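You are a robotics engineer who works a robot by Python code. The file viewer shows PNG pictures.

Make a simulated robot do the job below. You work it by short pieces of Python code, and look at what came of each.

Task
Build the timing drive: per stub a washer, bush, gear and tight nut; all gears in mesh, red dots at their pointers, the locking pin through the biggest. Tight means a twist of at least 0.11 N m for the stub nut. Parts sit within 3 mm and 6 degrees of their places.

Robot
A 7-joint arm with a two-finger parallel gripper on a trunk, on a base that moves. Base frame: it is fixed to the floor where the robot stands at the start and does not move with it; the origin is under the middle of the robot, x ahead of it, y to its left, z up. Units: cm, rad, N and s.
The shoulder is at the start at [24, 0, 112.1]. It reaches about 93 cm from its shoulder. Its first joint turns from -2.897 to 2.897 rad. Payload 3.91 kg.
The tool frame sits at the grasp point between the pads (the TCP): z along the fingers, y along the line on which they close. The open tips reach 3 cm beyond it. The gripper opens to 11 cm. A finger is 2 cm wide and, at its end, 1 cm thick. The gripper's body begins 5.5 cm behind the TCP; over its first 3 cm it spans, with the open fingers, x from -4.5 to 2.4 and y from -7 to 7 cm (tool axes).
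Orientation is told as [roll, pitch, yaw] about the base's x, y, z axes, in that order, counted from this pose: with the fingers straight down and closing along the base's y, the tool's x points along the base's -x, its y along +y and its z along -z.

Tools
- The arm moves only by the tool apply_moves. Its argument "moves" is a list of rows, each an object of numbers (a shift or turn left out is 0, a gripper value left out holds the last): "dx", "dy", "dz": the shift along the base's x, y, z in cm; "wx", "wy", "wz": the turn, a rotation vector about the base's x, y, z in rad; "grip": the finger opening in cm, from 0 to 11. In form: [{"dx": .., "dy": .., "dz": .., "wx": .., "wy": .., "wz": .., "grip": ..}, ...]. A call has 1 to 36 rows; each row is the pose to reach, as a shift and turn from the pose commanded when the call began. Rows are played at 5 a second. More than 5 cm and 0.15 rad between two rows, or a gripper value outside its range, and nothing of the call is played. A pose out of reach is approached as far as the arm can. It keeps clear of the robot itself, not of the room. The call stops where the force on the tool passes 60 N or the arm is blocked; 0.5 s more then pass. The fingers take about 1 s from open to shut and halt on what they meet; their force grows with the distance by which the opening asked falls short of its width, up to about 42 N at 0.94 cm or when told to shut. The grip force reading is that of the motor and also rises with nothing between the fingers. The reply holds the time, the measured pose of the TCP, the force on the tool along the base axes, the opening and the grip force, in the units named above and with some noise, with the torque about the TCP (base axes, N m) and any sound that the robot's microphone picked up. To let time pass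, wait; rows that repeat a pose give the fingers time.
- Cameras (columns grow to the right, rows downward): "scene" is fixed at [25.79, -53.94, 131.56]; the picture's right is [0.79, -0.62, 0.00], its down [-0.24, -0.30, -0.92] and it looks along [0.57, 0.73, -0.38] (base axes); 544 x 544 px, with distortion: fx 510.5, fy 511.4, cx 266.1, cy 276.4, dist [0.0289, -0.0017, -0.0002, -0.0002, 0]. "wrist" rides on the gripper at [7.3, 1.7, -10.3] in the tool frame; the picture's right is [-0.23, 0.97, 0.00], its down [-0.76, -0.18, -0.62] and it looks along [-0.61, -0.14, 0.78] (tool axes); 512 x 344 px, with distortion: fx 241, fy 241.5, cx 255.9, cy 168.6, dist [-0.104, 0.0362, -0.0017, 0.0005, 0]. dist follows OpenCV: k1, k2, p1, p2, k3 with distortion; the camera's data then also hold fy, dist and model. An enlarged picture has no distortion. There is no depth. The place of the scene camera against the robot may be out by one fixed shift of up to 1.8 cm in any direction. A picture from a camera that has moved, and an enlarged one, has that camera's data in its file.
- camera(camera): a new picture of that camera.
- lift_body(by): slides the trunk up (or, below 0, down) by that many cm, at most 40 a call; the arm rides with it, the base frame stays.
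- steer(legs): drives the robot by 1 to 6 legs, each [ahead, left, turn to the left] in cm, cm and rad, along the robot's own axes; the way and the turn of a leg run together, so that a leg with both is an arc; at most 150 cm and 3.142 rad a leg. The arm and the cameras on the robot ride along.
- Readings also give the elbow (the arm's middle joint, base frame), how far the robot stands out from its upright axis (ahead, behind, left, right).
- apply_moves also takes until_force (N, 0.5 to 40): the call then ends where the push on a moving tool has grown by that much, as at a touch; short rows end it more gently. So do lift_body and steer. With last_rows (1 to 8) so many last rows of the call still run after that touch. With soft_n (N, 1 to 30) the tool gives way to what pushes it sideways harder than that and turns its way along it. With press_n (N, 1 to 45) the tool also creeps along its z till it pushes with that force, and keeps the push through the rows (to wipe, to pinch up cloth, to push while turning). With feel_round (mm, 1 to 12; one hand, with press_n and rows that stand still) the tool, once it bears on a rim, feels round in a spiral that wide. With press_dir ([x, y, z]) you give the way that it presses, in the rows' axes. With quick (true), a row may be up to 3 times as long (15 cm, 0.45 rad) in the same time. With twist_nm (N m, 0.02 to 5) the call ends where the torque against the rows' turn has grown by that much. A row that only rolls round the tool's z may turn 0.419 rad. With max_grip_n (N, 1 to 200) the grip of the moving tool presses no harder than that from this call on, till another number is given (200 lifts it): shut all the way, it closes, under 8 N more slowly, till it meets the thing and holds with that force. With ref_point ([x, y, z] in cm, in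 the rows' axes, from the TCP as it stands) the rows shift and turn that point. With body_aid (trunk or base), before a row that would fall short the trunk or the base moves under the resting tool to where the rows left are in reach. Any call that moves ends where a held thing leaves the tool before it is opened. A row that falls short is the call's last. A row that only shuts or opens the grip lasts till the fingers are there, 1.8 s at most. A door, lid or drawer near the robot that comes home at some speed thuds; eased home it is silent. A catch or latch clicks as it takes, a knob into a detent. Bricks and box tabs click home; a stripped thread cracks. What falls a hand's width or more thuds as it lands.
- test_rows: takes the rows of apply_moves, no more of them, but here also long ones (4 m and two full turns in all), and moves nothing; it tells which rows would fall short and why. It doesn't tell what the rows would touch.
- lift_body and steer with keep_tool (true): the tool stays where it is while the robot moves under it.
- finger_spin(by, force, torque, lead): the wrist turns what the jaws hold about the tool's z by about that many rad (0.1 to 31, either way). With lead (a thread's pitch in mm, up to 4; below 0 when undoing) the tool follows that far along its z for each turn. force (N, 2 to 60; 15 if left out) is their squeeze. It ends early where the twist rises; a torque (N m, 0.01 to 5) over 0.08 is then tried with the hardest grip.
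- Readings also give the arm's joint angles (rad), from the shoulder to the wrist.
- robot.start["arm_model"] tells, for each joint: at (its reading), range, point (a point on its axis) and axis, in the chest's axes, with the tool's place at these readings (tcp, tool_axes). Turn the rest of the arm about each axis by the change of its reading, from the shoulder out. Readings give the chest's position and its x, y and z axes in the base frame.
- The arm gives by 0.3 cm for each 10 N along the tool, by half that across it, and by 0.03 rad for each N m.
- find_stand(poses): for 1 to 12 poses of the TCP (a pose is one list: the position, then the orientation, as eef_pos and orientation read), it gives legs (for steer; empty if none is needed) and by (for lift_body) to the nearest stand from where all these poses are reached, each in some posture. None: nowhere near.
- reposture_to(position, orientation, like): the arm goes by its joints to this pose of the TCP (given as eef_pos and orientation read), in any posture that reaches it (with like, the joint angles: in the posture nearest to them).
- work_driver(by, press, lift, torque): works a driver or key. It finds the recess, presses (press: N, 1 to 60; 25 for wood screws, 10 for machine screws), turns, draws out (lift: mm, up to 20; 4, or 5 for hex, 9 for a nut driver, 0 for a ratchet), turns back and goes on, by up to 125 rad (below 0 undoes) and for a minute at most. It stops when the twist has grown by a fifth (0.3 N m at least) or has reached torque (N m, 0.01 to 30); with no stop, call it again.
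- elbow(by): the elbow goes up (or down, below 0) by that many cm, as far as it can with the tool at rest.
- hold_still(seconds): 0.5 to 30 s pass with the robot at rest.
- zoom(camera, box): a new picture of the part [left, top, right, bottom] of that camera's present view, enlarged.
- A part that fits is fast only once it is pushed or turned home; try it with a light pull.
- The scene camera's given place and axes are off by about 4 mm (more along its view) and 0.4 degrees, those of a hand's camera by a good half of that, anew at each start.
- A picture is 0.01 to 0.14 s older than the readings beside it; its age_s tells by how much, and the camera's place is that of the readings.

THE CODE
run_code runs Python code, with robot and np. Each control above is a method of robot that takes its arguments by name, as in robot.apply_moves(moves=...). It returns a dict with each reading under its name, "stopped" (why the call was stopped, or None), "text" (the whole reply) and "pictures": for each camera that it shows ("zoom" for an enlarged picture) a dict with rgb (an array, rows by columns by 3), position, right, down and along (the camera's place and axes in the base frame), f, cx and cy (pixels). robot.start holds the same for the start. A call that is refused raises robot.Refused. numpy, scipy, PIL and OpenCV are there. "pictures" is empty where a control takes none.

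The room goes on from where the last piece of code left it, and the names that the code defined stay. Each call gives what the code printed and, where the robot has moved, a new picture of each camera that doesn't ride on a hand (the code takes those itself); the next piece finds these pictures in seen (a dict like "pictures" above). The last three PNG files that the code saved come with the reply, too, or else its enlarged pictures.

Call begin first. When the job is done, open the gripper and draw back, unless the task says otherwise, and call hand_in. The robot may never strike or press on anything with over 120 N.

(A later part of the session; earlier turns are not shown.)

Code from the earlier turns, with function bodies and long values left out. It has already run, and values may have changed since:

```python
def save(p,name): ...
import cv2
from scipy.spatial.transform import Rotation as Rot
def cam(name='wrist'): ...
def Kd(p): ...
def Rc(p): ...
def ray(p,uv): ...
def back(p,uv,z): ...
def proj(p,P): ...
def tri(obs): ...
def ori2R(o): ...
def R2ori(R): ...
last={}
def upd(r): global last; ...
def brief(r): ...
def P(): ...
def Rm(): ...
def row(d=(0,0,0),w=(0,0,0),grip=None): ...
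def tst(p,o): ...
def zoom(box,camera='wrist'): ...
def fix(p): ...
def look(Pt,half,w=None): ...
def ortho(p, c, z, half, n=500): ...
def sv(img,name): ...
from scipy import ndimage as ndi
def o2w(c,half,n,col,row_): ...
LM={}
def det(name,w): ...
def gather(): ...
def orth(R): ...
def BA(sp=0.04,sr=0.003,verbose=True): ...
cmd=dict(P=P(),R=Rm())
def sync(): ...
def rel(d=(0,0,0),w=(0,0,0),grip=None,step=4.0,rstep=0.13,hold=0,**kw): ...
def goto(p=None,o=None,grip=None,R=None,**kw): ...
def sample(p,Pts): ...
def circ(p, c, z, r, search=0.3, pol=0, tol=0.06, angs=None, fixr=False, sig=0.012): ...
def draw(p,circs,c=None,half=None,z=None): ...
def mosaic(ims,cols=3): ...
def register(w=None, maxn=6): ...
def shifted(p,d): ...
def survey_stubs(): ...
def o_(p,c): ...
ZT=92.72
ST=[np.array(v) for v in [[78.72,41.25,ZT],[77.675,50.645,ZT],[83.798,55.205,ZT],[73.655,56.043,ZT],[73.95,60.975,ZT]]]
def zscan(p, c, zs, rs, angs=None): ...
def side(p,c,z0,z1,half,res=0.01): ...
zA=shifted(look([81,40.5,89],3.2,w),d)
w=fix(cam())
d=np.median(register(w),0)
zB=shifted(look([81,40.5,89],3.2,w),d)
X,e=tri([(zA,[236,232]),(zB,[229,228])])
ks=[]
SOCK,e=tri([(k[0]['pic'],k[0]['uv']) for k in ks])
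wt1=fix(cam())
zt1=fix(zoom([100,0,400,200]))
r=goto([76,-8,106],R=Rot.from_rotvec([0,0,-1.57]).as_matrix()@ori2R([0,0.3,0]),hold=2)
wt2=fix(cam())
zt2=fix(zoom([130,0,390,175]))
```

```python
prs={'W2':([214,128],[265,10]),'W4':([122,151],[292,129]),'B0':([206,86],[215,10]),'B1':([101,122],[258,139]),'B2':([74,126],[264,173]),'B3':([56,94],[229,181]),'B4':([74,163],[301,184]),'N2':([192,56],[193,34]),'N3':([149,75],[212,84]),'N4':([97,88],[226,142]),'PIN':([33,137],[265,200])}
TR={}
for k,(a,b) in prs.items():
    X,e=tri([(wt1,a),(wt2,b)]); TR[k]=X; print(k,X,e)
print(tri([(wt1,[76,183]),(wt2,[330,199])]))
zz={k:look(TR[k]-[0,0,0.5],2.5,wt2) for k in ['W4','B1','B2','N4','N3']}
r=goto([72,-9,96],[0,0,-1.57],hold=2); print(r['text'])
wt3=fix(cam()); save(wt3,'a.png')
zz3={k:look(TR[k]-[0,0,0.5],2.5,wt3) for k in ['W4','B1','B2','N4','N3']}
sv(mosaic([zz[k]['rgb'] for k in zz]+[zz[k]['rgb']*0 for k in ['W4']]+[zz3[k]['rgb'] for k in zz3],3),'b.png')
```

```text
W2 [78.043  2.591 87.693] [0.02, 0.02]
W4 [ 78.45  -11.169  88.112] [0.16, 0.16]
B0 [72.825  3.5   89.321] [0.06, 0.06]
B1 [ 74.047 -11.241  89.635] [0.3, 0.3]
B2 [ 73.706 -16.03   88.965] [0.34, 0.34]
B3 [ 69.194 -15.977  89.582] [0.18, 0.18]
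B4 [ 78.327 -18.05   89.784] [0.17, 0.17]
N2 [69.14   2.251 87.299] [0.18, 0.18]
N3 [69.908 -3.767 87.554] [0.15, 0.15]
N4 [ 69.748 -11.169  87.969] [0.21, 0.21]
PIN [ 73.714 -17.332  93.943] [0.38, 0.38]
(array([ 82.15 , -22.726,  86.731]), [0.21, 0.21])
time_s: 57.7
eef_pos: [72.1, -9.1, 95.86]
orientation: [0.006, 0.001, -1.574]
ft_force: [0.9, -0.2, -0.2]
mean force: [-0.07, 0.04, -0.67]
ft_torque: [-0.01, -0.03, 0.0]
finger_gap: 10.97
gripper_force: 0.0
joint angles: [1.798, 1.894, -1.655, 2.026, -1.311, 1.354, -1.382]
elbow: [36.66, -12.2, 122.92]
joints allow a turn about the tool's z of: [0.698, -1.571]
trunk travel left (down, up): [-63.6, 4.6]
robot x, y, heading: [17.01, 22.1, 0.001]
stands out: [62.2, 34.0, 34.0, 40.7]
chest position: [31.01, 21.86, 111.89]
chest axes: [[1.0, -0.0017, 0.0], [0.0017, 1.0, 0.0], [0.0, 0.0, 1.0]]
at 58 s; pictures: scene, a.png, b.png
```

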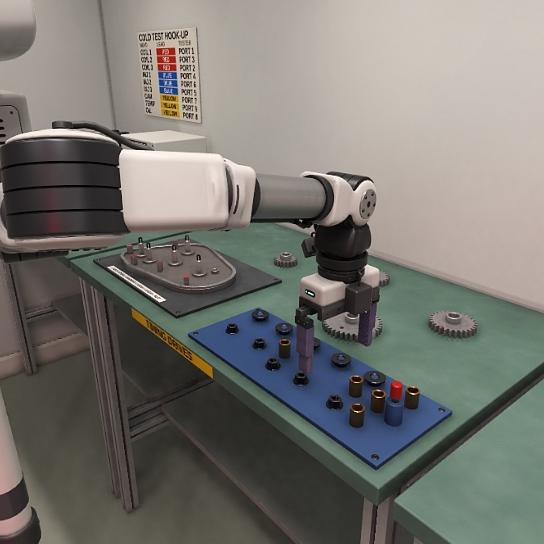

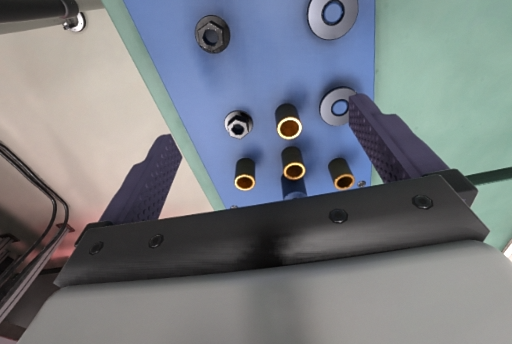

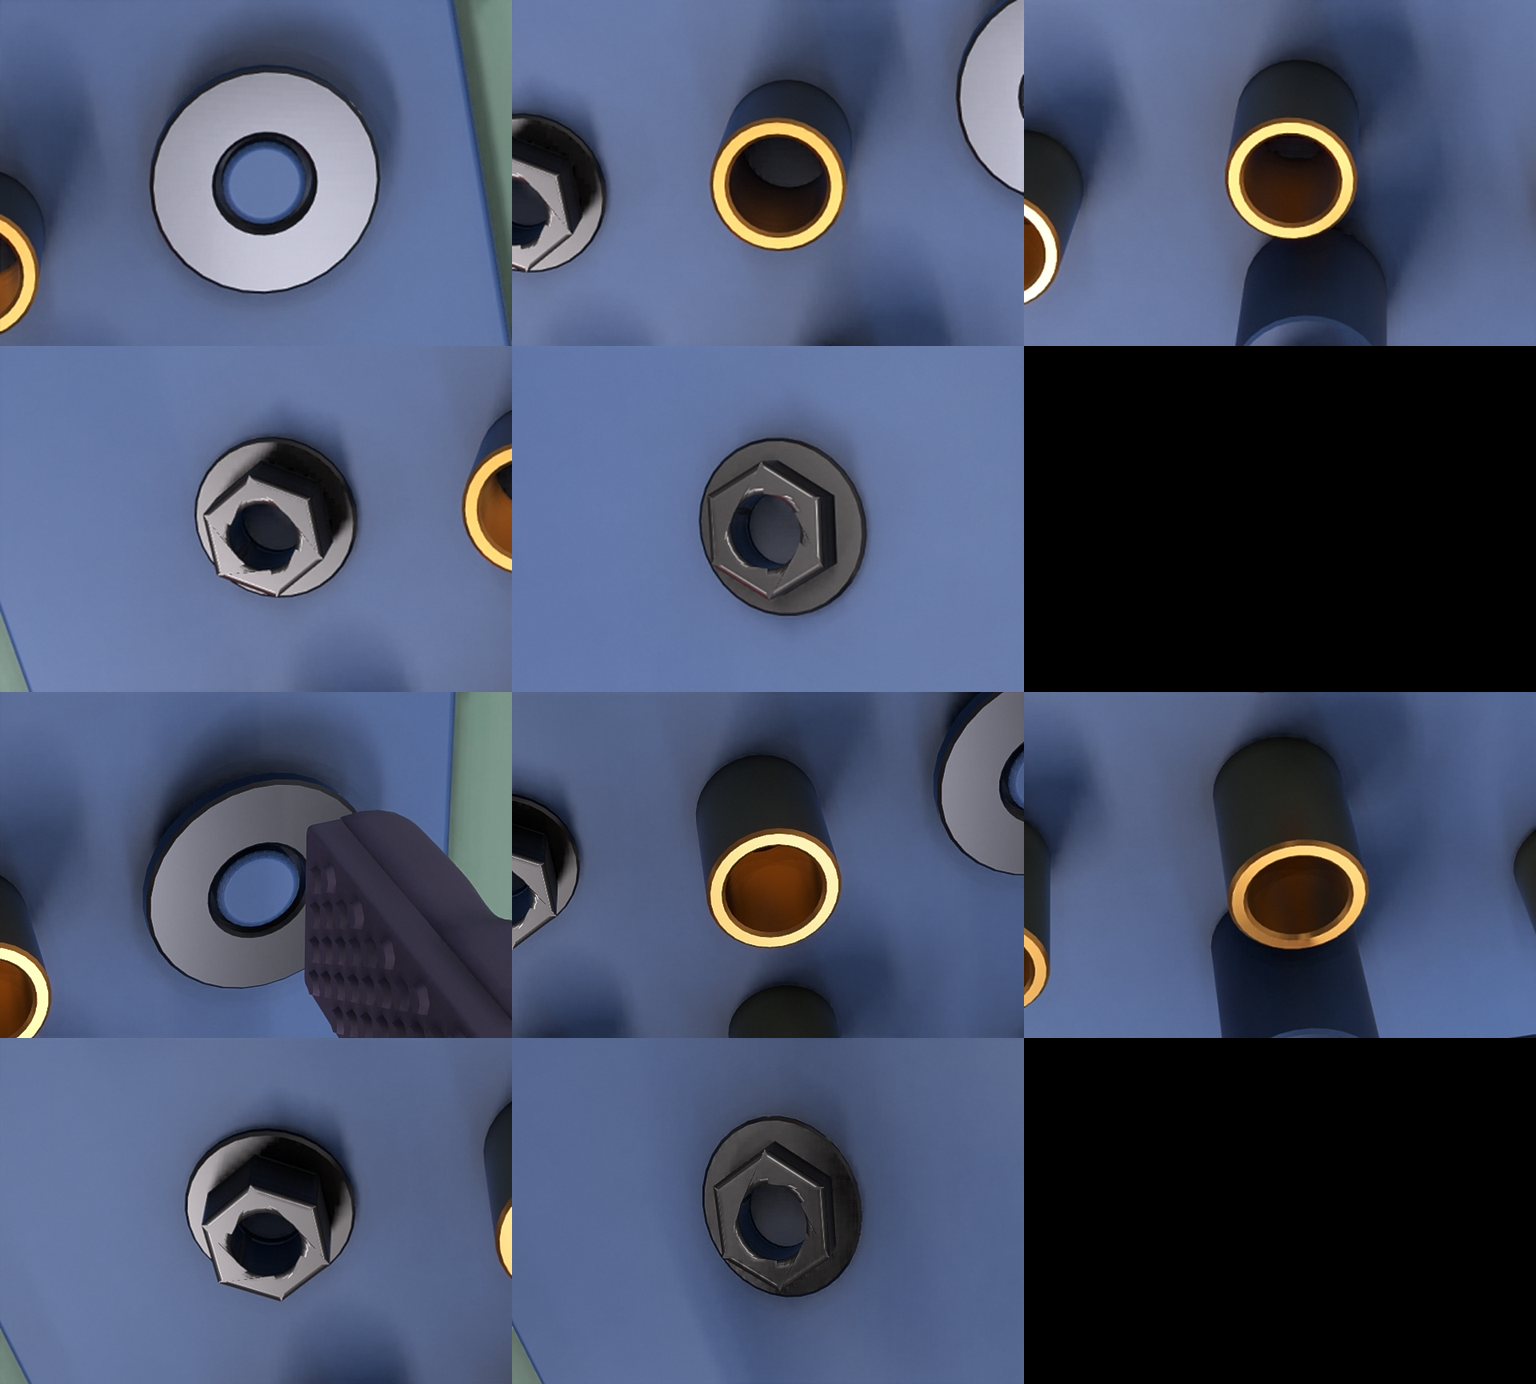

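```python
def two(ps,c,z,r,search=0.5,pol=0,tol=0.08,it=2):
    X=np.r_[c[:2],z]
    for _ in range(it):
        ks=[circ(p,X,X[2],r,search=search,pol=pol,tol=tol) for p in ps]
        X,e=tri([(k['pic'],k['uv']) for k in ks]); search=min(search,0.2); r=np.mean([k['r'] for k in ks])
    print(X,e,[round(k['r'],3) for k in ks],[round(k['inl'],2) for k in ks]); return X,ks
def peaks(ps,c,z0,z1,r0,r1,n=10):
    zs=np.arange(z0,z1,0.02); rs=np.arange(r0,r1,0.01)
    T=sum(zscan(p,c,zs,rs) for p in ps)
    mx=(T==ndi.maximum_filter(T,size=(9,5))); I=np.argwhere(mx); I=I[np.argsort(-T[mx])][:n]
    print([(round(float(zs[a]),2),round(float(rs[b]),2),round(float(T[a,b]),2)) for a,b in I])
XW,kw=two([zz['W4'],zz3['W4']],TR['W4'],87.8,1.7,pol=-1); peaks([zz['W4'],zz3['W4']],XW,86,88.5,0.4,2)
XB,kb=two([zz['B1'],zz3['B1']],TR['B1'],89.5,0.93,pol=-1); peaks([zz['B1'],zz3['B1']],XB,85.5,90,0.4,1.3)
XB2,kb=two([zz['B2'],zz3['B2']],TR['B2'],89.5,0.93,pol=-1)
XN,kn=two([zz['N4'],zz3['N4']],TR['N4'],86.6,1.25,pol=0); peaks([zz['N4'],zz3['N4']],XN,85.5,88.5,0.4,1.5)
XN3,kn=two([zz['N3'],zz3['N3']],TR['N3'],86.6,1.25,pol=0)
sv(mosaic([side(zz3['B1'],XB,85,91,2.2),side(zz3['N4'],XN,85,91,2.2),side(zz3['W4'],XW,85,91,2.2)],3),'a.png')
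```

```text
[ 78.514 -11.283  88.056] [0.07, 0.07] [np.float64(1.63), np.float64(1.621)] [1.0, 0.73]
[(88.04, 0.7, 0.73), (88.16, 0.7, 0.72), (88.08, 1.68, 0.58), (88.04, 0.57, 0.58), (88.18, 0.6, 0.54), (87.56, 0.68, 0.51), (87.68, 0.66, 0.51), (88.08, 0.82, 0.51), (88.0, 1.62, 0.5), (87.76, 1.7, 0.47)]
[ 74.149 -11.352  89.64 ] [0.05, 0.05] [np.float64(0.933), np.float64(0.928)] [1.0, 1.0]
[(89.66, 0.72, 0.75), (89.82, 0.84, 0.71), (89.56, 0.96, 0.66), (89.3, 0.73, 0.66), (89.34, 0.98, 0.63), (89.44, 0.91, 0.6), (89.16, 0.86, 0.51), (88.94, 0.64, 0.5), (89.02, 0.9, 0.48), (89.02, 0.83, 0.48)]
[ 73.938 -15.749  89.606] [0.05, 0.05] [np.float64(0.937), np.float64(0.934)] [1.0, 0.93]
[ 69.959 -11.227  87.269] [0.04, 0.04] [np.float64(1.262), np.float64(1.233)] [0.53, 0.31]
[(87.3, 1.26, 0.73), (88.36, 0.54, 0.72), (88.38, 0.87, 0.71), (88.36, 0.82, 0.66), (87.66, 0.4, 0.52), (87.76, 0.99, 0.51), (87.8, 0.7, 0.49), (87.32, 0.51, 0.49), (87.98, 1.03, 0.48), (88.08, 0.99, 0.48)]
[70.125 -3.914 87.554] [0.05, 0.05] [np.float64(1.27), np.float64(1.247)] [0.87, 0.79]
at 58 s; pictures: a.png
```

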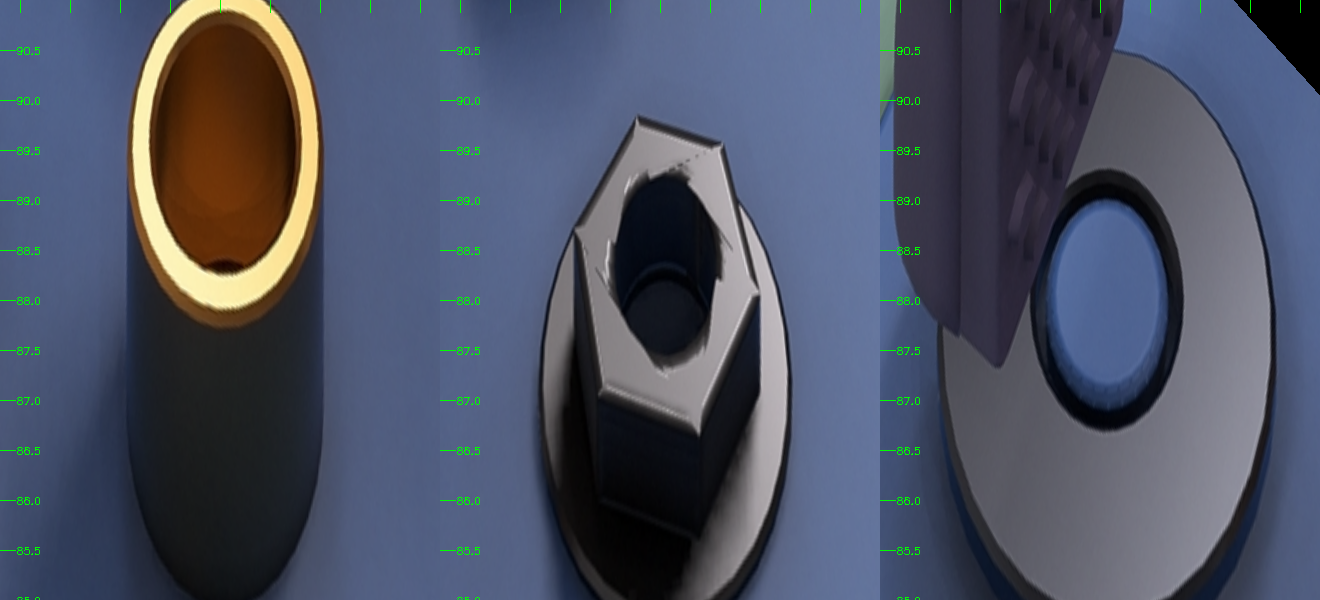

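```python
goto([72,-9,106])
s=cam('scene')
GP=back(s,[[352,314],[454,316],[373,271],[286,255],[342,248]],88.3); print(GP)
r=goto([90,0,106],R=Rot.from_rotvec([0,0,-1.0]).as_matrix()@ori2R([0,0.3,0]),hold=2); print(r['text'])
wg1=fix(cam()); save(wg1,'a.png')
for p,o in (([100,10,106],[0,0.2,0]),([105,25,106],[0,0.2,0]),([108,25,100],[0,0,0])): print(tst(p,o))
```

```text
[[ 91.24    3.755  88.3  ]
 [105.548  -8.398  88.3  ]
 [110.848  15.739  88.3  ]
 [102.081  35.883  88.3  ]
 [116.632  31.053  88.3  ]]
time_s: 60.9
eef_pos: [90.17, -0.15, 106.07]
orientation: [0.0, 0.301, -1.002]
ft_force: [0.2, 0.2, 0.9]
mean force: [0.15, -0.13, 0.15]
ft_torque: [0.02, 0.02, -0.01]
finger_gap: 10.97
gripper_force: 0.1
joint angles: [1.169, 1.78, -1.471, 1.358, -1.096, 1.81, -1.876]
elbow: [58.14, -9.07, 119.74]
joints allow a turn about the tool's z of: [5.061, -1.222]
trunk travel left (down, up): [-63.6, 4.6]
robot x, y, heading: [17.01, 22.1, 0.001]
stands out: [81.3, 34.0, 34.0, 37.7]
chest position: [31.05, 21.89, 112.08]
chest axes: [[1.0, -0.0017, 0.0001], [0.0017, 1.0, 0.0], [-0.0001, 0.0, 1.0]]
every row is in reach
every row is in reach
every row is in reach
at 61 s; pictures: scene, a.png
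```

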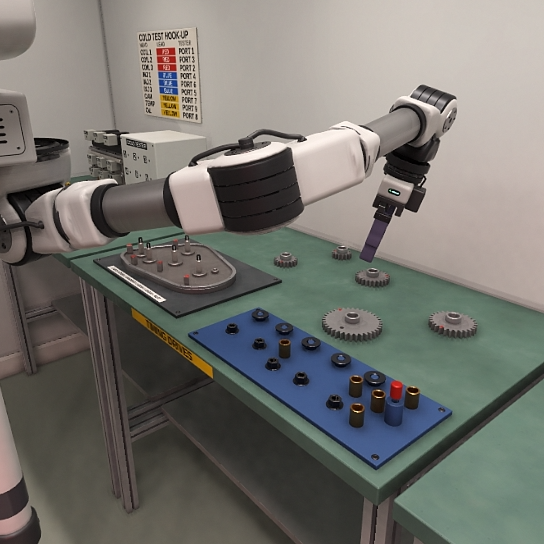

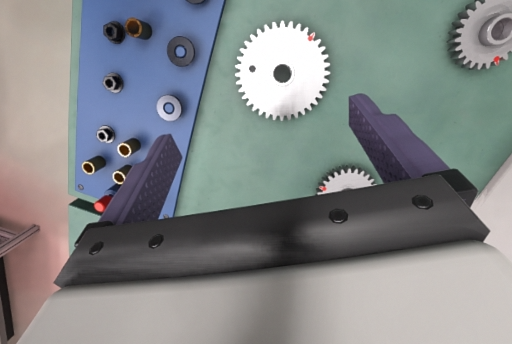

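```python
GV=[[] for _ in range(5)]
GH=[7,6,5,4,4]
def gear_views():
    w=fix(cam()); out=[]
    for i in range(5):
        uv=proj(w,GP[i]); 
        if 25<uv[0]<490 and 20<uv[1]<190 and (GP[i]-w['position'])@w['along']>5:
            z=look(GP[i]-[0,0,1],GH[i],w); GV[i].append(z); out.append(z['rgb'])
    return out
ims=gear_views()
for p,o in (([88,2,100],[0,0,0]),([100,-6,103],[0,0.1,-0.3]),([104,14,104],[0,0.1,0]),([107,28,102],[0,0,0]),([100,36,104],[0,0.2,0]),([106,22,104],[0,0,-1.0]),([100,30,103],[0,0,-1.57])):
    t=tst(p,o)
    if t.startswith('every'):
        r=goto(p,o,hold=2); brief(r); ims+=gear_views()
    else: print(p,t)
print([len(g) for g in GV])
sv(mosaic([cv2.resize(np.asarray(z['rgb']),(384,260)) for g in GV for z in g],4),'a.png')
```

```text
t 63.2 pos [87.95, 1.91, 99.98] ori [0.001, -0.001, -0.006] F [-0.2, -0.1, -0.2] T [-0.02, 0.02, 0.02] gap 10.97 gf 0.1 stop None
t 64.9 pos [100.1, -6.09, 102.99] ori [-0.002, 0.101, -0.301] F [-0.4, 0.6, -0.6] T [0.01, -0.07, 0.0] gap 10.97 gf 0.1 stop None
t 66.7 pos [103.98, 13.89, 104.25] ori [-0.001, 0.101, -0.004] F [0.1, -0.4, -0.6] T [0.02, 0.0, 0.01] gap 10.97 gf 0.1 stop None
t 68.0 pos [106.9, 27.89, 102.11] ori [0.004, 0.003, -0.007] F [-0.2, -0.1, 0.1] T [0.02, 0.0, -0.02] gap 10.97 gf 0.0 stop None
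t 69.2 pos [100.09, 35.74, 103.99] ori [0.002, 0.198, 0.002] F [0.2, 0.2, -0.3] T [0.04, 0.01, 0.02] gap 10.97 gf 0.1 stop None
t 71.4 pos [106.06, 22.01, 103.92] ori [0.001, 0.004, -1.007] F [0.2, 0.6, 0.3] T [-0.01, 0.01, 0.01] gap 10.97 gf 0.1 stop None
t 73.0 pos [100.15, 29.73, 102.83] ori [-0.002, 0.003, -1.575] F [-0.3, 0.4, -0.5] T [0.02, 0.04, -0.02] gap 10.97 gf 0.1 stop None
[3, 2, 4, 1, 3]
at 73 s; pictures: scene, a.png
```

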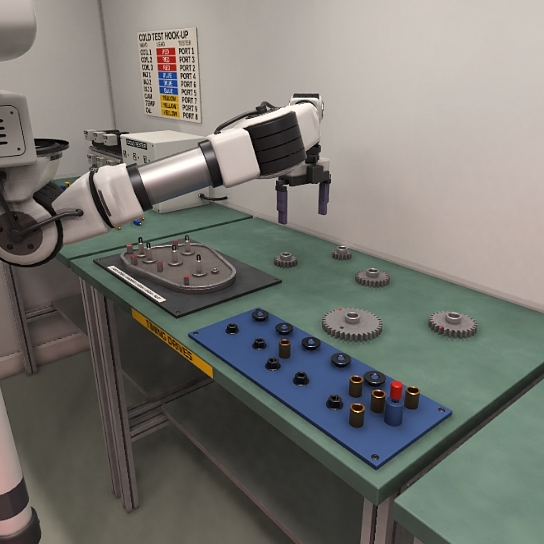

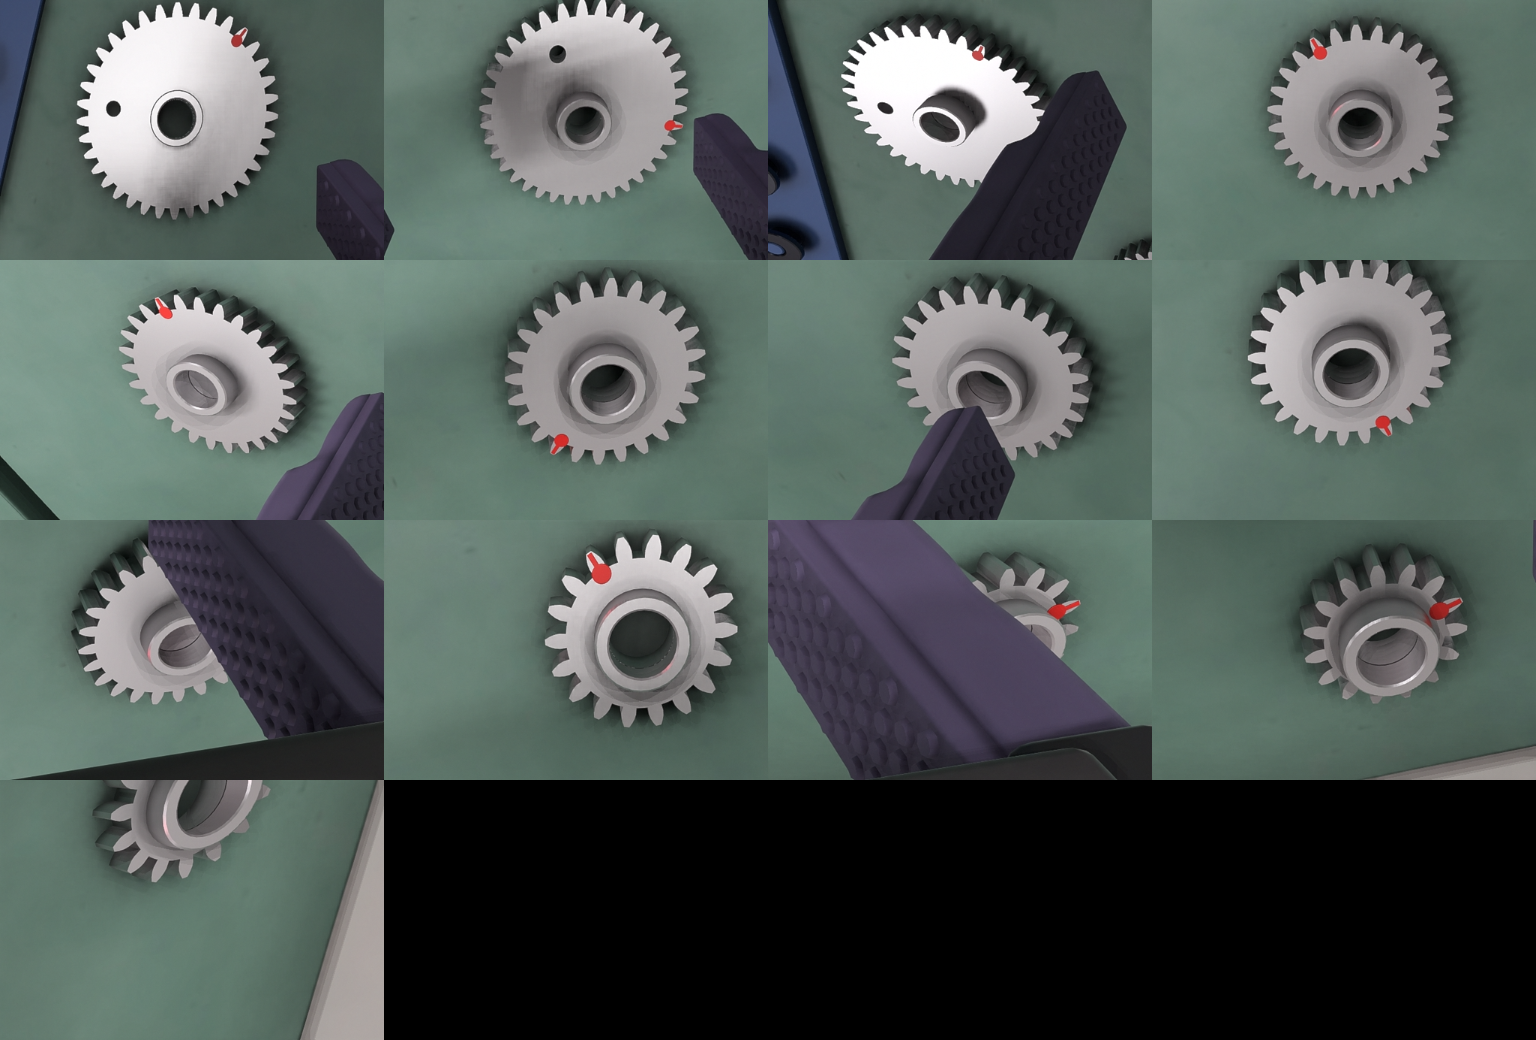

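```python
def reduv(p):
    im=np.asarray(p['rgb']).astype(float); red=(im[...,0]-0.5*(im[...,1]+im[...,2]))/(im[...,0]+10); m=(red>0.5)&(im[...,0]>110)
    lab,k=ndi.label(m)
    if k==0: return None
    j=np.argmax(ndi.sum(m,lab,range(1,k+1)))+1; mm=lab==j
    d=ndi.distance_transform_edt(mm); core=d>0.75*d.max(); cy,cx=ndi.center_of_mass(core*d); return np.array([cx,cy])
for i,idx in ((0,[0,1,2]),(1,[0,1]),(2,[0,2]),(4,[0,1])):
    print(i,tri([(GV[i][j],reduv(GV[i][j])) for j in idx]))
k=512/384
hub={0:[(0,[176,118]),(1,[584-384,123]),(2,[939-768,126])],1:[(0,[1360-1152,127]),(1,[195,390-260])],2:[(0,[607-384,390-260]),(2,[1353-1152,372-260])]}
for i in hub: print('hub',i,tri([(GV[i][j],np.array(u)*k) for j,u in hub[i]]))
```

```text
0 (array([91.841,  9.117, 87.216]), [0.1, 0.11, 0.09])
1 (array([101.574,  -7.405,  87.447]), [0.11, 0.11])
2 (array([112.967,  14.901,  87.11 ]), [0.0, 0.0])
4 (array([115.782,  34.142,  87.364]), [0.03, 0.03])
hub 0 (array([90.205,  4.407, 88.332]), [0.06, 0.05, 0.06])
hub 1 (array([105.091,  -7.313,  88.712]), [0.05, 0.05])
hub 2 (array([110.72 ,  17.   ,  88.025]), [0.0, 0.0])
at 73 s; pictures: none, as the robot has not moved
```

```python
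def teeth(p,c,z,N=None,r=None):
    a=np.linspace(0,2*np.pi,720,endpoint=False); rs=np.arange(1.7,6,0.02)
    im=sample(p,np.r_[c[:2],z]+rs[:,None,None]*np.c_[np.cos(a),np.sin(a),0*a][None])
    f=np.nan_to_num((im[...,0]-im[...,1])/(im.sum(-1)+10)); f=np.clip(f,-0.06,0.02)
    F=np.abs(np.fft.rfft(f,axis=1))[:,10:50]; i,j=np.unravel_index(F.argmax(),F.shape); return j+10,rs[i]
best=[GV[0][0],GV[1][0],GV[2][2],GV[3][0],GV[4][1]]
hubuv=[[176,118],[208,127],[201,112],[644-384,643-520],[1386-1152,660-520]]
ims=[]
for i in range(5):
    c=back(best[i],np.array(hubuv[i])*512/384,88.4); k=circ(best[i],c,88.4,1.42,search=0.2,tol=0.12); GP[i]=k['c']
    dot=back(best[i],reduv(best[i]),87.25)
    print(i,k['c'],k['r'],k['inl'],teeth(best[i],k['c'],87.25),'dot r',np.linalg.norm((dot-k['c'])[:2]),'ang',np.degrees(np.arctan2(*(dot-k['c'])[1::-1])))
    ims.append(ortho(best[i],k['c'],87.25,6,500))
sv(mosaic(ims),'a.png')
peaks([GV[0][0],GV[0][1]],GP[0],86,89,0.8,1.8)
peaks([GV[3][0]],GP[3],86,89,0.8,1.8)
for i in range(5):
    for j in range(i): print(i,j,round(np.linalg.norm(ST[i]-ST[j]),3))
for j in range(5): print('p%d'%j,[(round(float(np.linalg.norm((LM['p%d'%j]-S)[:2])),2),round(float(np.degrees(np.arctan2(*(LM['p%d'%j]-S)[1::-1]))),1)) for S in ST])
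print(np.degrees(np.arctan2(*(SOCK-ST[0])[1::-1])))
```

```text
0 [90.216  4.332 88.4  ] 1.394767222541972 0.775 (np.int64(36), np.float64(5.5000000000000036)) dot r 4.955008060194928 ang 71.57626764563545
1 [105.317  -7.403  88.4  ] 1.438460093896183 0.5833333333333334 (np.int64(27), np.float64(4.160000000000002)) dot r 3.5851396554698143 ang -179.00480178685882
2 [110.582  17.076  88.4  ] 1.3909918315243162 0.8833333333333333 (np.int64(24), np.float64(3.7200000000000015)) dot r 3.140326196252958 ang -41.98578249649291
3 [102.032  37.966  88.4  ] 1.3942612860052772 0.9583333333333334 (np.int64(18), np.float64(2.7600000000000007)) dot r 2.270206225963287 ang -158.46091238263074
4 [116.446  32.432  88.4  ] 1.449321370002558 0.775 (np.int64(15), np.float64(2.380000000000001)) dot r 1.8200342489627048 ang 107.64339474105873
[(88.78, 1.04, 0.66), (88.68, 1.38, 0.55), (88.74, 1.43, 0.53), (87.78, 1.08, 0.52), (88.16, 1.07, 0.52), (87.52, 1.09, 0.51), (88.34, 1.4, 0.49), (87.86, 1.42, 0.49), (88.08, 1.41, 0.48), (88.3, 1.45, 0.47)]
[(88.34, 1.01, 0.43), (88.4, 1.4, 0.35), (88.4, 1.08, 0.33), (88.54, 1.05, 0.29), (87.64, 0.93, 0.25), (87.2, 1.44, 0.24), (87.02, 1.41, 0.24), (87.94, 0.98, 0.23), (87.84, 1.55, 0.21), (88.24, 1.44, 0.21)]
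1 0 9.431
2 0 14.798
2 1 7.634
3 0 15.631
3 1 6.73
3 2 10.178
4 0 20.281
4 1 10.981
4 2 11.414
4 3 4.941
p0 [(6.82, -143.5), (14.12, -108.0), (20.82, -120.3), (18.82, -91.1), (23.76, -91.5)]
p1 [(9.46, 130.4), (5.46, -156.7), (13.01, -148.9), (7.62, -97.5), (12.56, -95.9)]
p2 [(17.33, 122.3), (9.7, 147.0), (14.28, 177.1), (4.12, -178.4), (6.71, -131.2)]
p3 [(23.88, 105.8), (14.64, 111.6), (14.64, 141.8), (8.33, 99.4), (3.68, 116.8)]
p4 [(19.42, 76.9), (11.03, 59.9), (5.02, 96.8), (10.41, 23.5), (9.29, -4.9)]
-23.215576710572666
at 73 s; pictures: a.png
```

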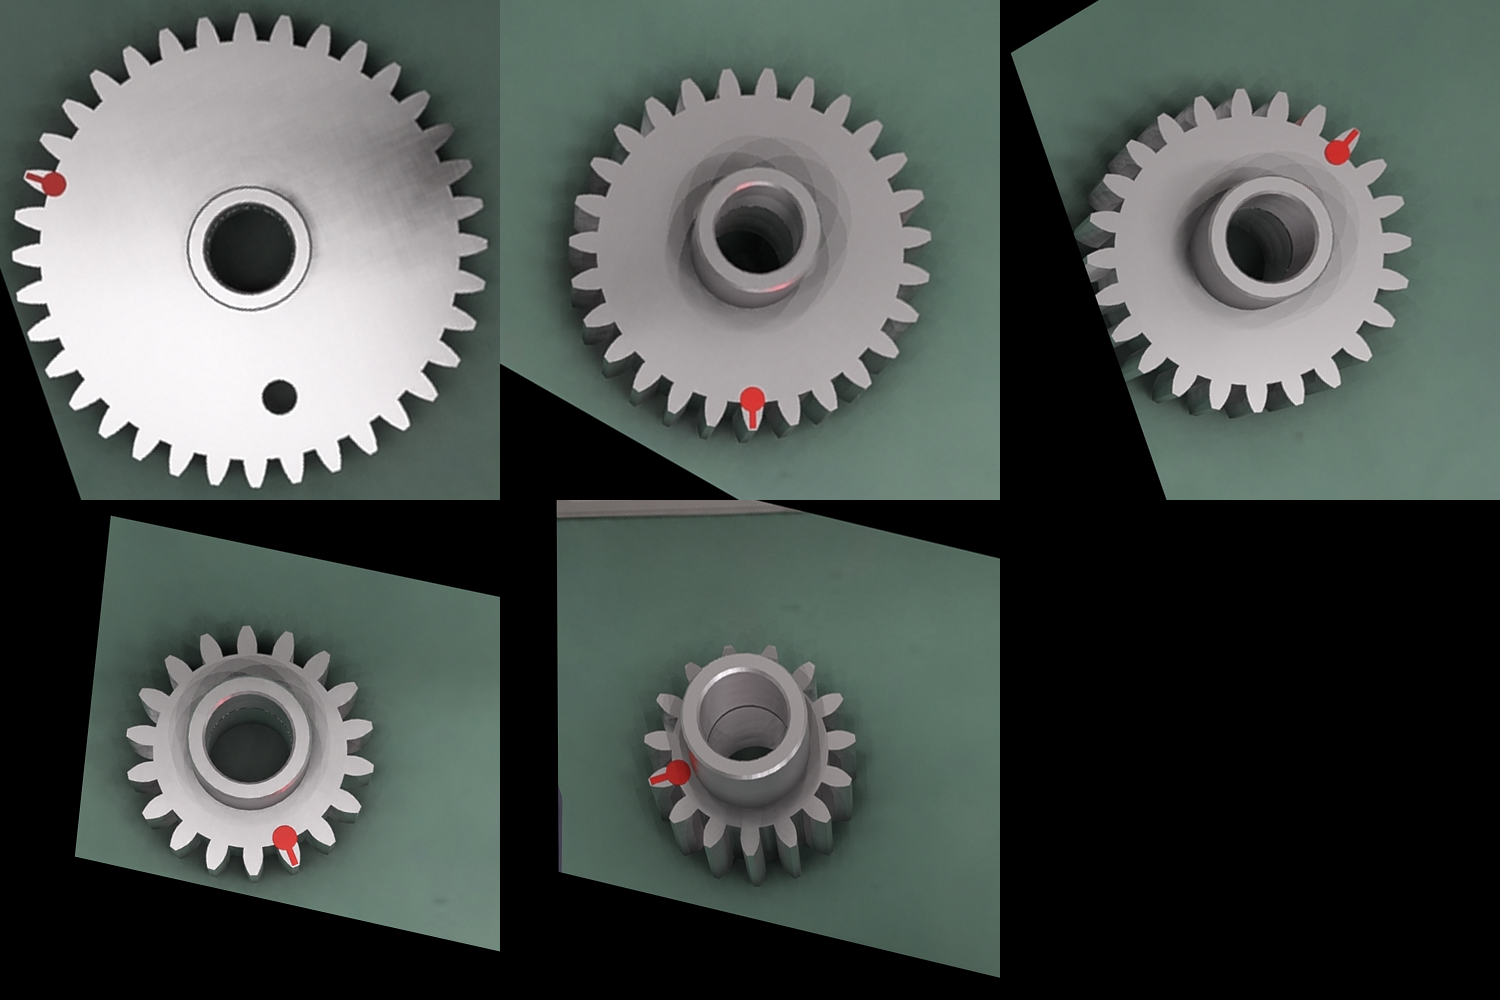

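```python
PA=[float(np.arctan2(*(LM['p%d'%j]-ST[i])[1::-1])) for i,j in ((0,0),(1,1),(2,4),(3,2),(4,3))]; print(np.degrees(PA))
NT=[36,27,24,18,15]
r=goto([88,18,98],[0,0,-1.57],grip=0,hold=4); brief(r)
f0=fix(zoom([200,70,340,210])); 
sv(mosaic([f0['rgb'],zoom([240,200,340,300],'scene')['rgb']],2),'a.png')
r=goto([88,18,90.5],hold=1); brief(r)
r=rel([0,0,-2.2],step=0.1,until_force=2.5); print(r['text'])
r=upd(robot.hold_still(seconds=1)); print(r['text'])
save(zoom([240,240,340,340],'scene'),'b.png')
```

```text
[-143.489 -156.711   96.767 -178.373  116.78 ]
t 74.8 pos [88.06, 17.9, 97.99] ori [-0.005, 0.0, -1.572] F [-0.2, 0.1, 0.6] T [-0.02, -0.03, 0.0] gap 0.0 gf 32.2 stop None
t 76.3 pos [88.0, 17.89, 90.64] ori [-0.005, 0.0, -1.572] F [-0.8, -0.2, 0.4] T [0.03, 0.04, 0.03] gap 0.0 gf 32.9 stop None
STOPPED stopped in row 19: the force on the tool changed by as much as was asked; the commanded pose now lies on the row's line, as far along as the tool got
time_s: 80.5
eef_pos: [88.04, 17.78, 89.06]
orientation: [-0.005, 0.0, -1.572]
ft_force: [-0.9, 1.0, 0.5]
ft_torque: [-0.01, 0.01, 0.0]
finger_gap: 0.0
gripper_force: 32.7
joint angles: [1.018, 1.73, -1.756, 1.909, -1.478, 1.349, -0.703]
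elbow: [62.67, -6.4, 117.37]
joints allow a turn about the tool's z of: [3.84, -2.269]
trunk travel left (down, up): [-63.7, 4.5]
robot x, y, heading: [17.01, 22.1, 0.001]
stands out: [76.7, 34.0, 34.0, 36.0]
chest position: [30.99, 21.85, 112.15]
chest axes: [[1.0, -0.0017, 0.0001], [0.0017, 1.0, 0.0], [-0.0001, 0.0, 1.0]]
stopped in row 19: the force on the tool changed by as much as was asked; the commanded pose now lies on the row's line, as far along as the tool got
time_s: 81.5
eef_pos: [88.04, 17.78, 89.06]
orientation: [-0.005, 0.0, -1.572]
ft_force: [-0.6, -1.2, 0.9]
mean force: [0.01, -0.03, 0.38]
ft_torque: [0.02, 0.01, -0.01]
finger_gap: 0.0
gripper_force: 32.6
joint angles: [1.018, 1.73, -1.756, 1.909, -1.478, 1.349, -0.703]
elbow: [62.67, -6.4, 117.37]
trunk travel left (down, up): [-63.7, 4.5]
robot x, y, heading: [17.01, 22.1, 0.001]
stands out: [76.7, 34.0, 34.0, 36.0]
chest position: [31.0, 21.85, 112.16]
chest axes: [[1.0, -0.0017, 0.0], [0.0017, 1.0, 0.0], [0.0, 0.0, 1.0]]
at 82 s; pictures: scene, a.png, b.png
```

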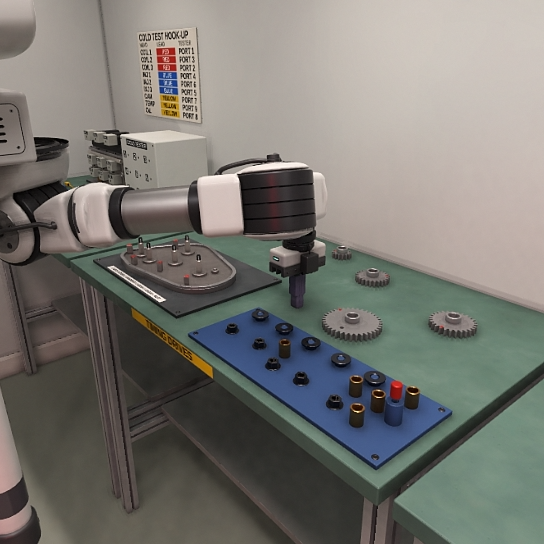

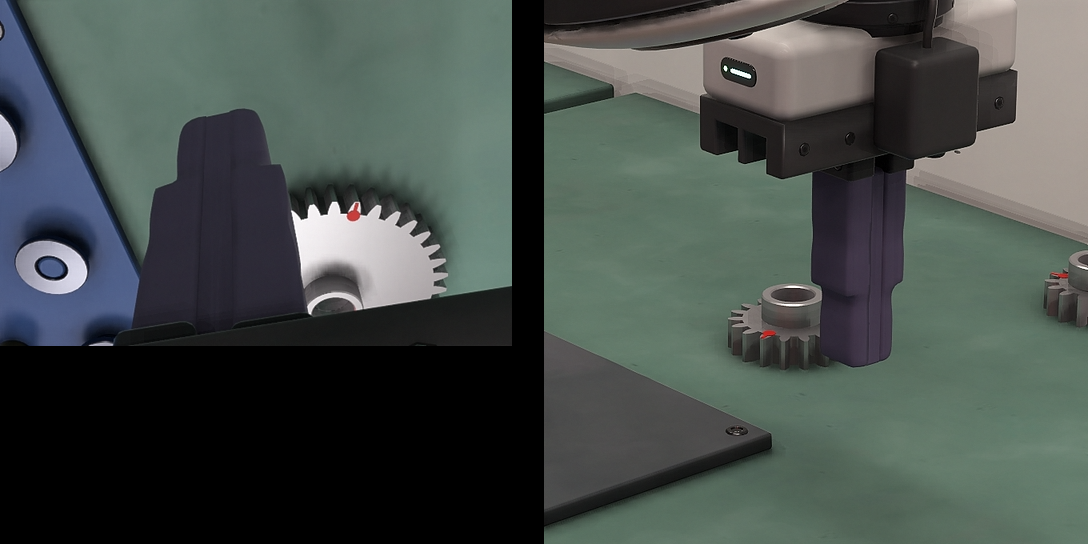

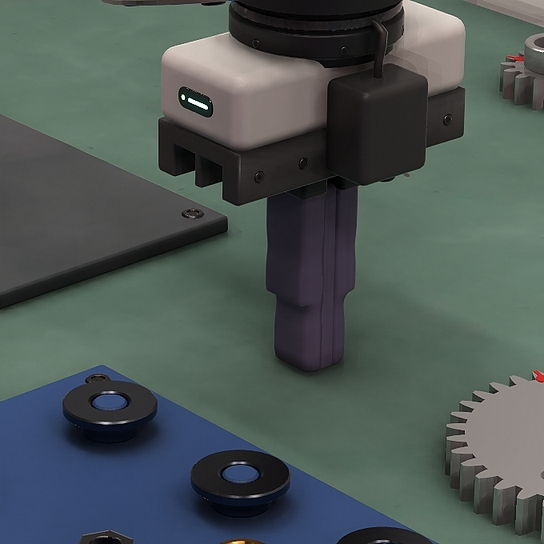

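```python
def touch(depth,f=2.5,step=0.1,**kw):
    n=int(np.ceil(depth/step)); 
    r=rel([0,0,-depth],step=depth/n+1e-9,until_force=f,**kw); return r
rel([0,0,5]); goto([74.3,13.5,94]); goto([74.3,13.5,90.5],hold=1)
r=touch(1.5); brief(r)
rel([0,0,4]); 
WP=[np.array(v) for v in ([77.9,16.7,88.0],[78.1,9.5,88.0],[78.2,2.5,88.0],[78.4,-4.3,88.0],[78.5,-11.3,88.0])]
r=goto([78,16.7,94],grip=5,hold=3); brief(r)
w=fix(cam()); zw1=look(WP[0],2.6,w)
r=goto([78,22.7,93],hold=2); zw2=look(WP[0],2.6)
r=goto([84,14.7,93],hold=2); zw3=look(WP[0],2.6)
X,ks=two([zw1,zw2,zw3],WP[0],88.0,1.62,pol=-1); peaks([zw1,zw2,zw3],X,86.5,88.5,0.4,2)
sv(mosaic([draw(z,[k]) for z,k in zip([zw1,zw2,zw3],ks)]+[w['rgb']],2),'a.png')
```

```text
STOPPED stopped in row 8: the force on the tool changed by as much as was asked; the commanded pose now lies on the row's line, as far along as the tool got
t 87.0 pos [74.37, 13.65, 89.76] ori [-0.004, -0.002, -1.573] F [-0.5, 0.5, 0.8] T [-0.03, 0.0, -0.01] gap 0.0 gf 32.5 stop stopped in row 8: the force on the tool changed by as much as was asked; the commanded pose now lies on the row's line, as far along as the tool got
t 88.7 pos [77.86, 16.73, 94.11] ori [-0.003, 0.0, -1.574] F [0.5, -0.2, -0.3] T [0.03, 0.03, 0.0] gap 4.96 gf 0.0 stop None
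[77.646 16.628 87.859] [0.09, 0.11, 0.06] [np.float64(1.648), np.float64(1.648), np.float64(1.643)] [0.68, 0.72, 1.0]
[(87.92, 0.69, 0.99), (87.8, 0.73, 0.98), (87.66, 0.79, 0.93), (87.58, 0.63, 0.91), (87.76, 0.57, 0.86), (87.68, 0.68, 0.85), (87.68, 1.67, 0.82), (87.54, 0.75, 0.76), (87.56, 1.72, 0.73), (87.82, 1.61, 0.7)]
at 91 s; pictures: scene, a.png
```

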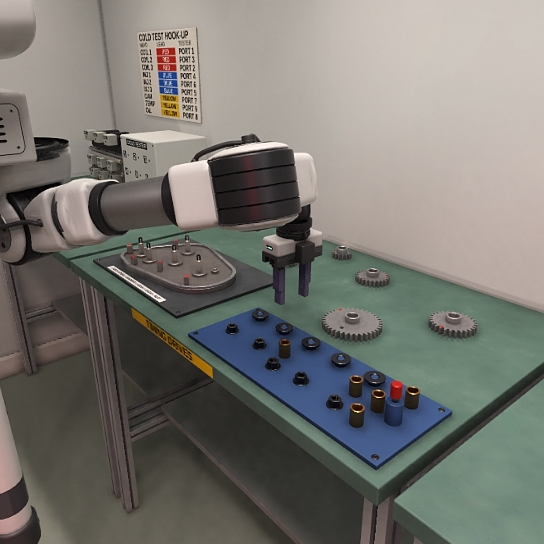

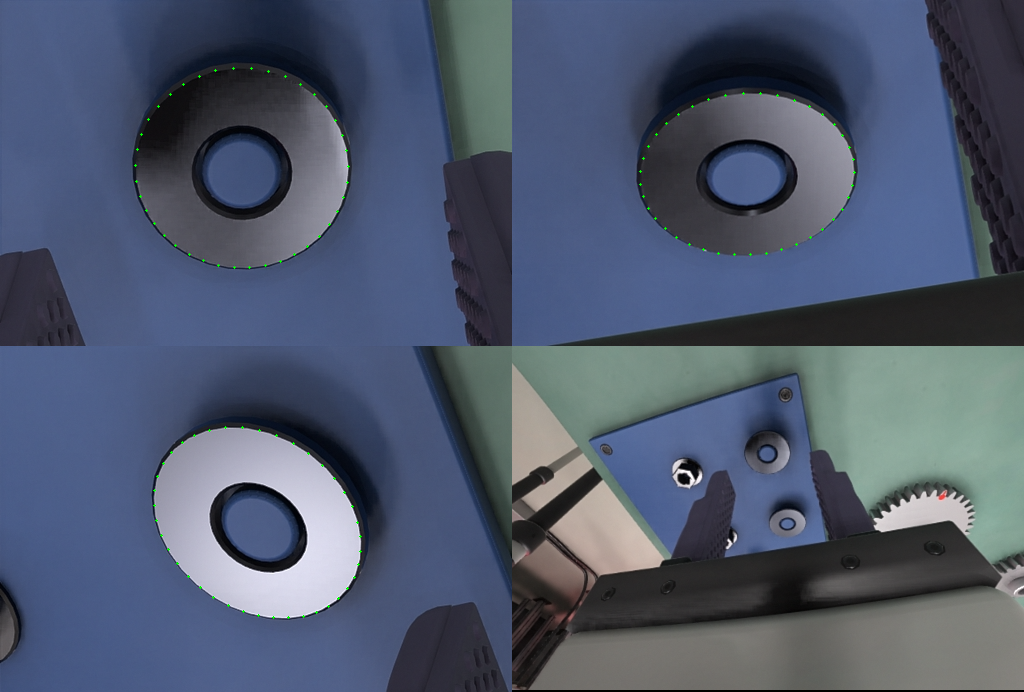

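```python
def toolpose(w):
    # tool pose that belongs to a (raw) wrist picture, at finer resolution than the readings
    return P(),Rm()
def T(X): return (np.array(X)-P())@Rm()
def circz(p,c,z,r,search=0.4,pol=0,tol=0.06,angs=None,it=3):
    # fit a level circle of known radius; its height follows from its size
    X=np.r_[c[:2],z]
    for i in range(it):
        k=circ(p,X,X[2],r,search=search if i==0 else 0,pol=pol,tol=tol if i==0 else 0.04,angs=angs)
        if k is None: return None
        o=p['position']; X=o+(k['c']-o)*r/k['r']
    k['X']=X; return k
def still(t=0.5): return upd(robot.hold_still(seconds=t))
def mf(t=1.0):
    r=still(t); return np.array(r['mean force'],float)
RW=1.648
r=goto([77.7,16.6,93],grip=4.6,hold=2)
r=goto([77.7,16.6,91.6],hold=2); brief(r)
z=look(WP[0],2.6); k=circz(z,[77.7,16.6],87.9,RW); print(k['X'],k['inl'],T(k['X']))
im=draw(z,[k])
for sy in (-1,1):
    for sx in (-1,1):
        u=proj(z,P()+Rm()@np.array([sx*1.0,sy*last['finger_gap']/2,3.0])); cv2.circle(im,(int(u[0]),int(u[1])),3,(255,0,0),1)
sv(im,'a.png'); print(mf())
```

```text
t 92.6 pos [77.37, 16.41, 91.59] ori [-0.003, 0.001, -1.573] F [-0.3, 0.7, -0.3] T [0.0, 0.01, 0.0] gap 4.58 gf 0.1 stop None
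[77.5   16.592 87.826] 0.8416666666666667 [0.179 0.141 3.764]
[0.14 0.03 0.08]
at 94 s; pictures: scene, a.png
```

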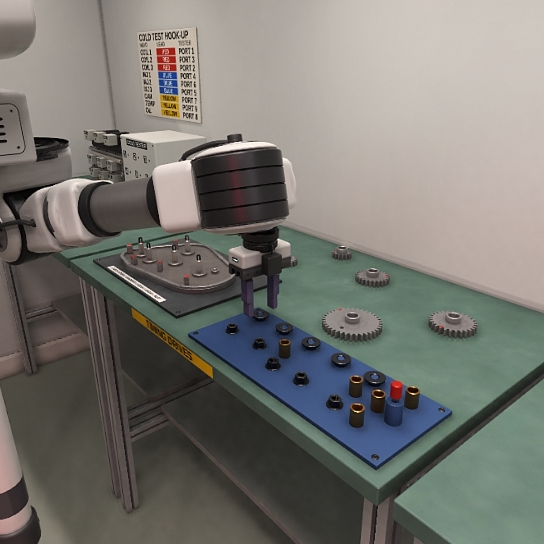

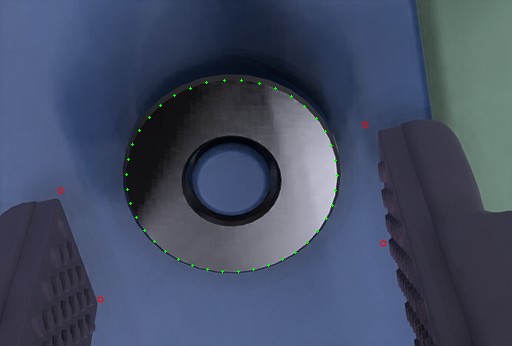

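```python
def rel(d=(0,0,0),w=(0,0,0),grip=None,step=4.0,rstep=0.13,hold=0,quiet=False,**kw):
    d=np.array(d,float);w=np.array(w,float); p0=P(); R0_=Rm()
    n=int(max(1,np.ceil(np.linalg.norm(d)/step-1e-6),np.ceil(np.linalg.norm(w)/rstep-1e-6)))
    rows=[row(d*(i+1)/n,w*(i+1)/n,grip) for i in range(n)]
    rows+= [rows[-1]]*hold
    assert len(rows)<=36,len(rows)
    r=upd(robot.apply_moves(moves=rows,**kw))
    if r['stopped']:
        if np.linalg.norm(d)>1e-6: f=np.clip((P()-cmd['P'])@d/(d@d),-1,1)
        else: f=np.clip(Rot.from_matrix(Rm()@R0_.T).as_rotvec()@w/(w@w+1e-12),0,1)
        d=d*f; w=w*f
        if not quiet: print('STOPPED',r['stopped'][:110])
    cmd['P']=cmd['P']+d; cmd['R']=Rot.from_rotvec(w).as_matrix()@cmd['R']
    if 'press_n' in kw or 'soft_n' in kw or np.linalg.norm(cmd['P']-P())>0.8: sync()
    return r
sync()
def level(yaw=None):
    o=[0,0,last['orientation'][2] if yaw is None else yaw]
    w=Rot.from_matrix(ori2R(o)@Rm().T).as_rotvec(); r=rel(w=w,hold=1); cmd['R']=Rm(); return r
def meas(X,r,half=2.6,**kw):
    z=look(X,half); k=circz(z,X,X[2],r,**kw); return k
def centre(X,r,tz,tol=0.035,n=4,half=2.6,dzfix=False,**kw):
    for i in range(n):
        k=meas(X,r,half,**kw); X=k['X']; t=T(X); print('  seen',X,'tool',t,'inl',round(k['inl'],2))
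        assert k['inl']>0.4
        e=t-np.array([0,0,tz])
        if np.linalg.norm(e[:2])<tol and abs(e[2])<0.1: break
        if i==n-1: break
        rel(Rm()@e,step=0.5,hold=2)
    return k
k=centre(k['X'],RW,2.5); brief(last); sv(draw(k['pic'],[k]),'a.png'); print(mf())
```

```text
seen [77.512 16.596 87.824] tool [0.183 0.143 3.766] inl 0.84
  seen [77.634 16.591 87.819] tool [-0.041 -0.048  2.731] inl 0.73
  seen [77.654 16.457 87.958] tool [-0.185 -0.059  2.342] inl 0.75
  seen [77.744 16.627 87.868] tool [0.215 0.14  2.452] inl 0.85
t 96.1 pos [77.61, 16.41, 90.32] ori [-0.003, 0.001, -1.573] F [-0.1, -0.8, 0.5] T [0.02, 0.0, 0.0] gap 4.58 gf 0.0 stop None
[0.3  0.4  0.27]
at 97 s; pictures: scene, a.png
```

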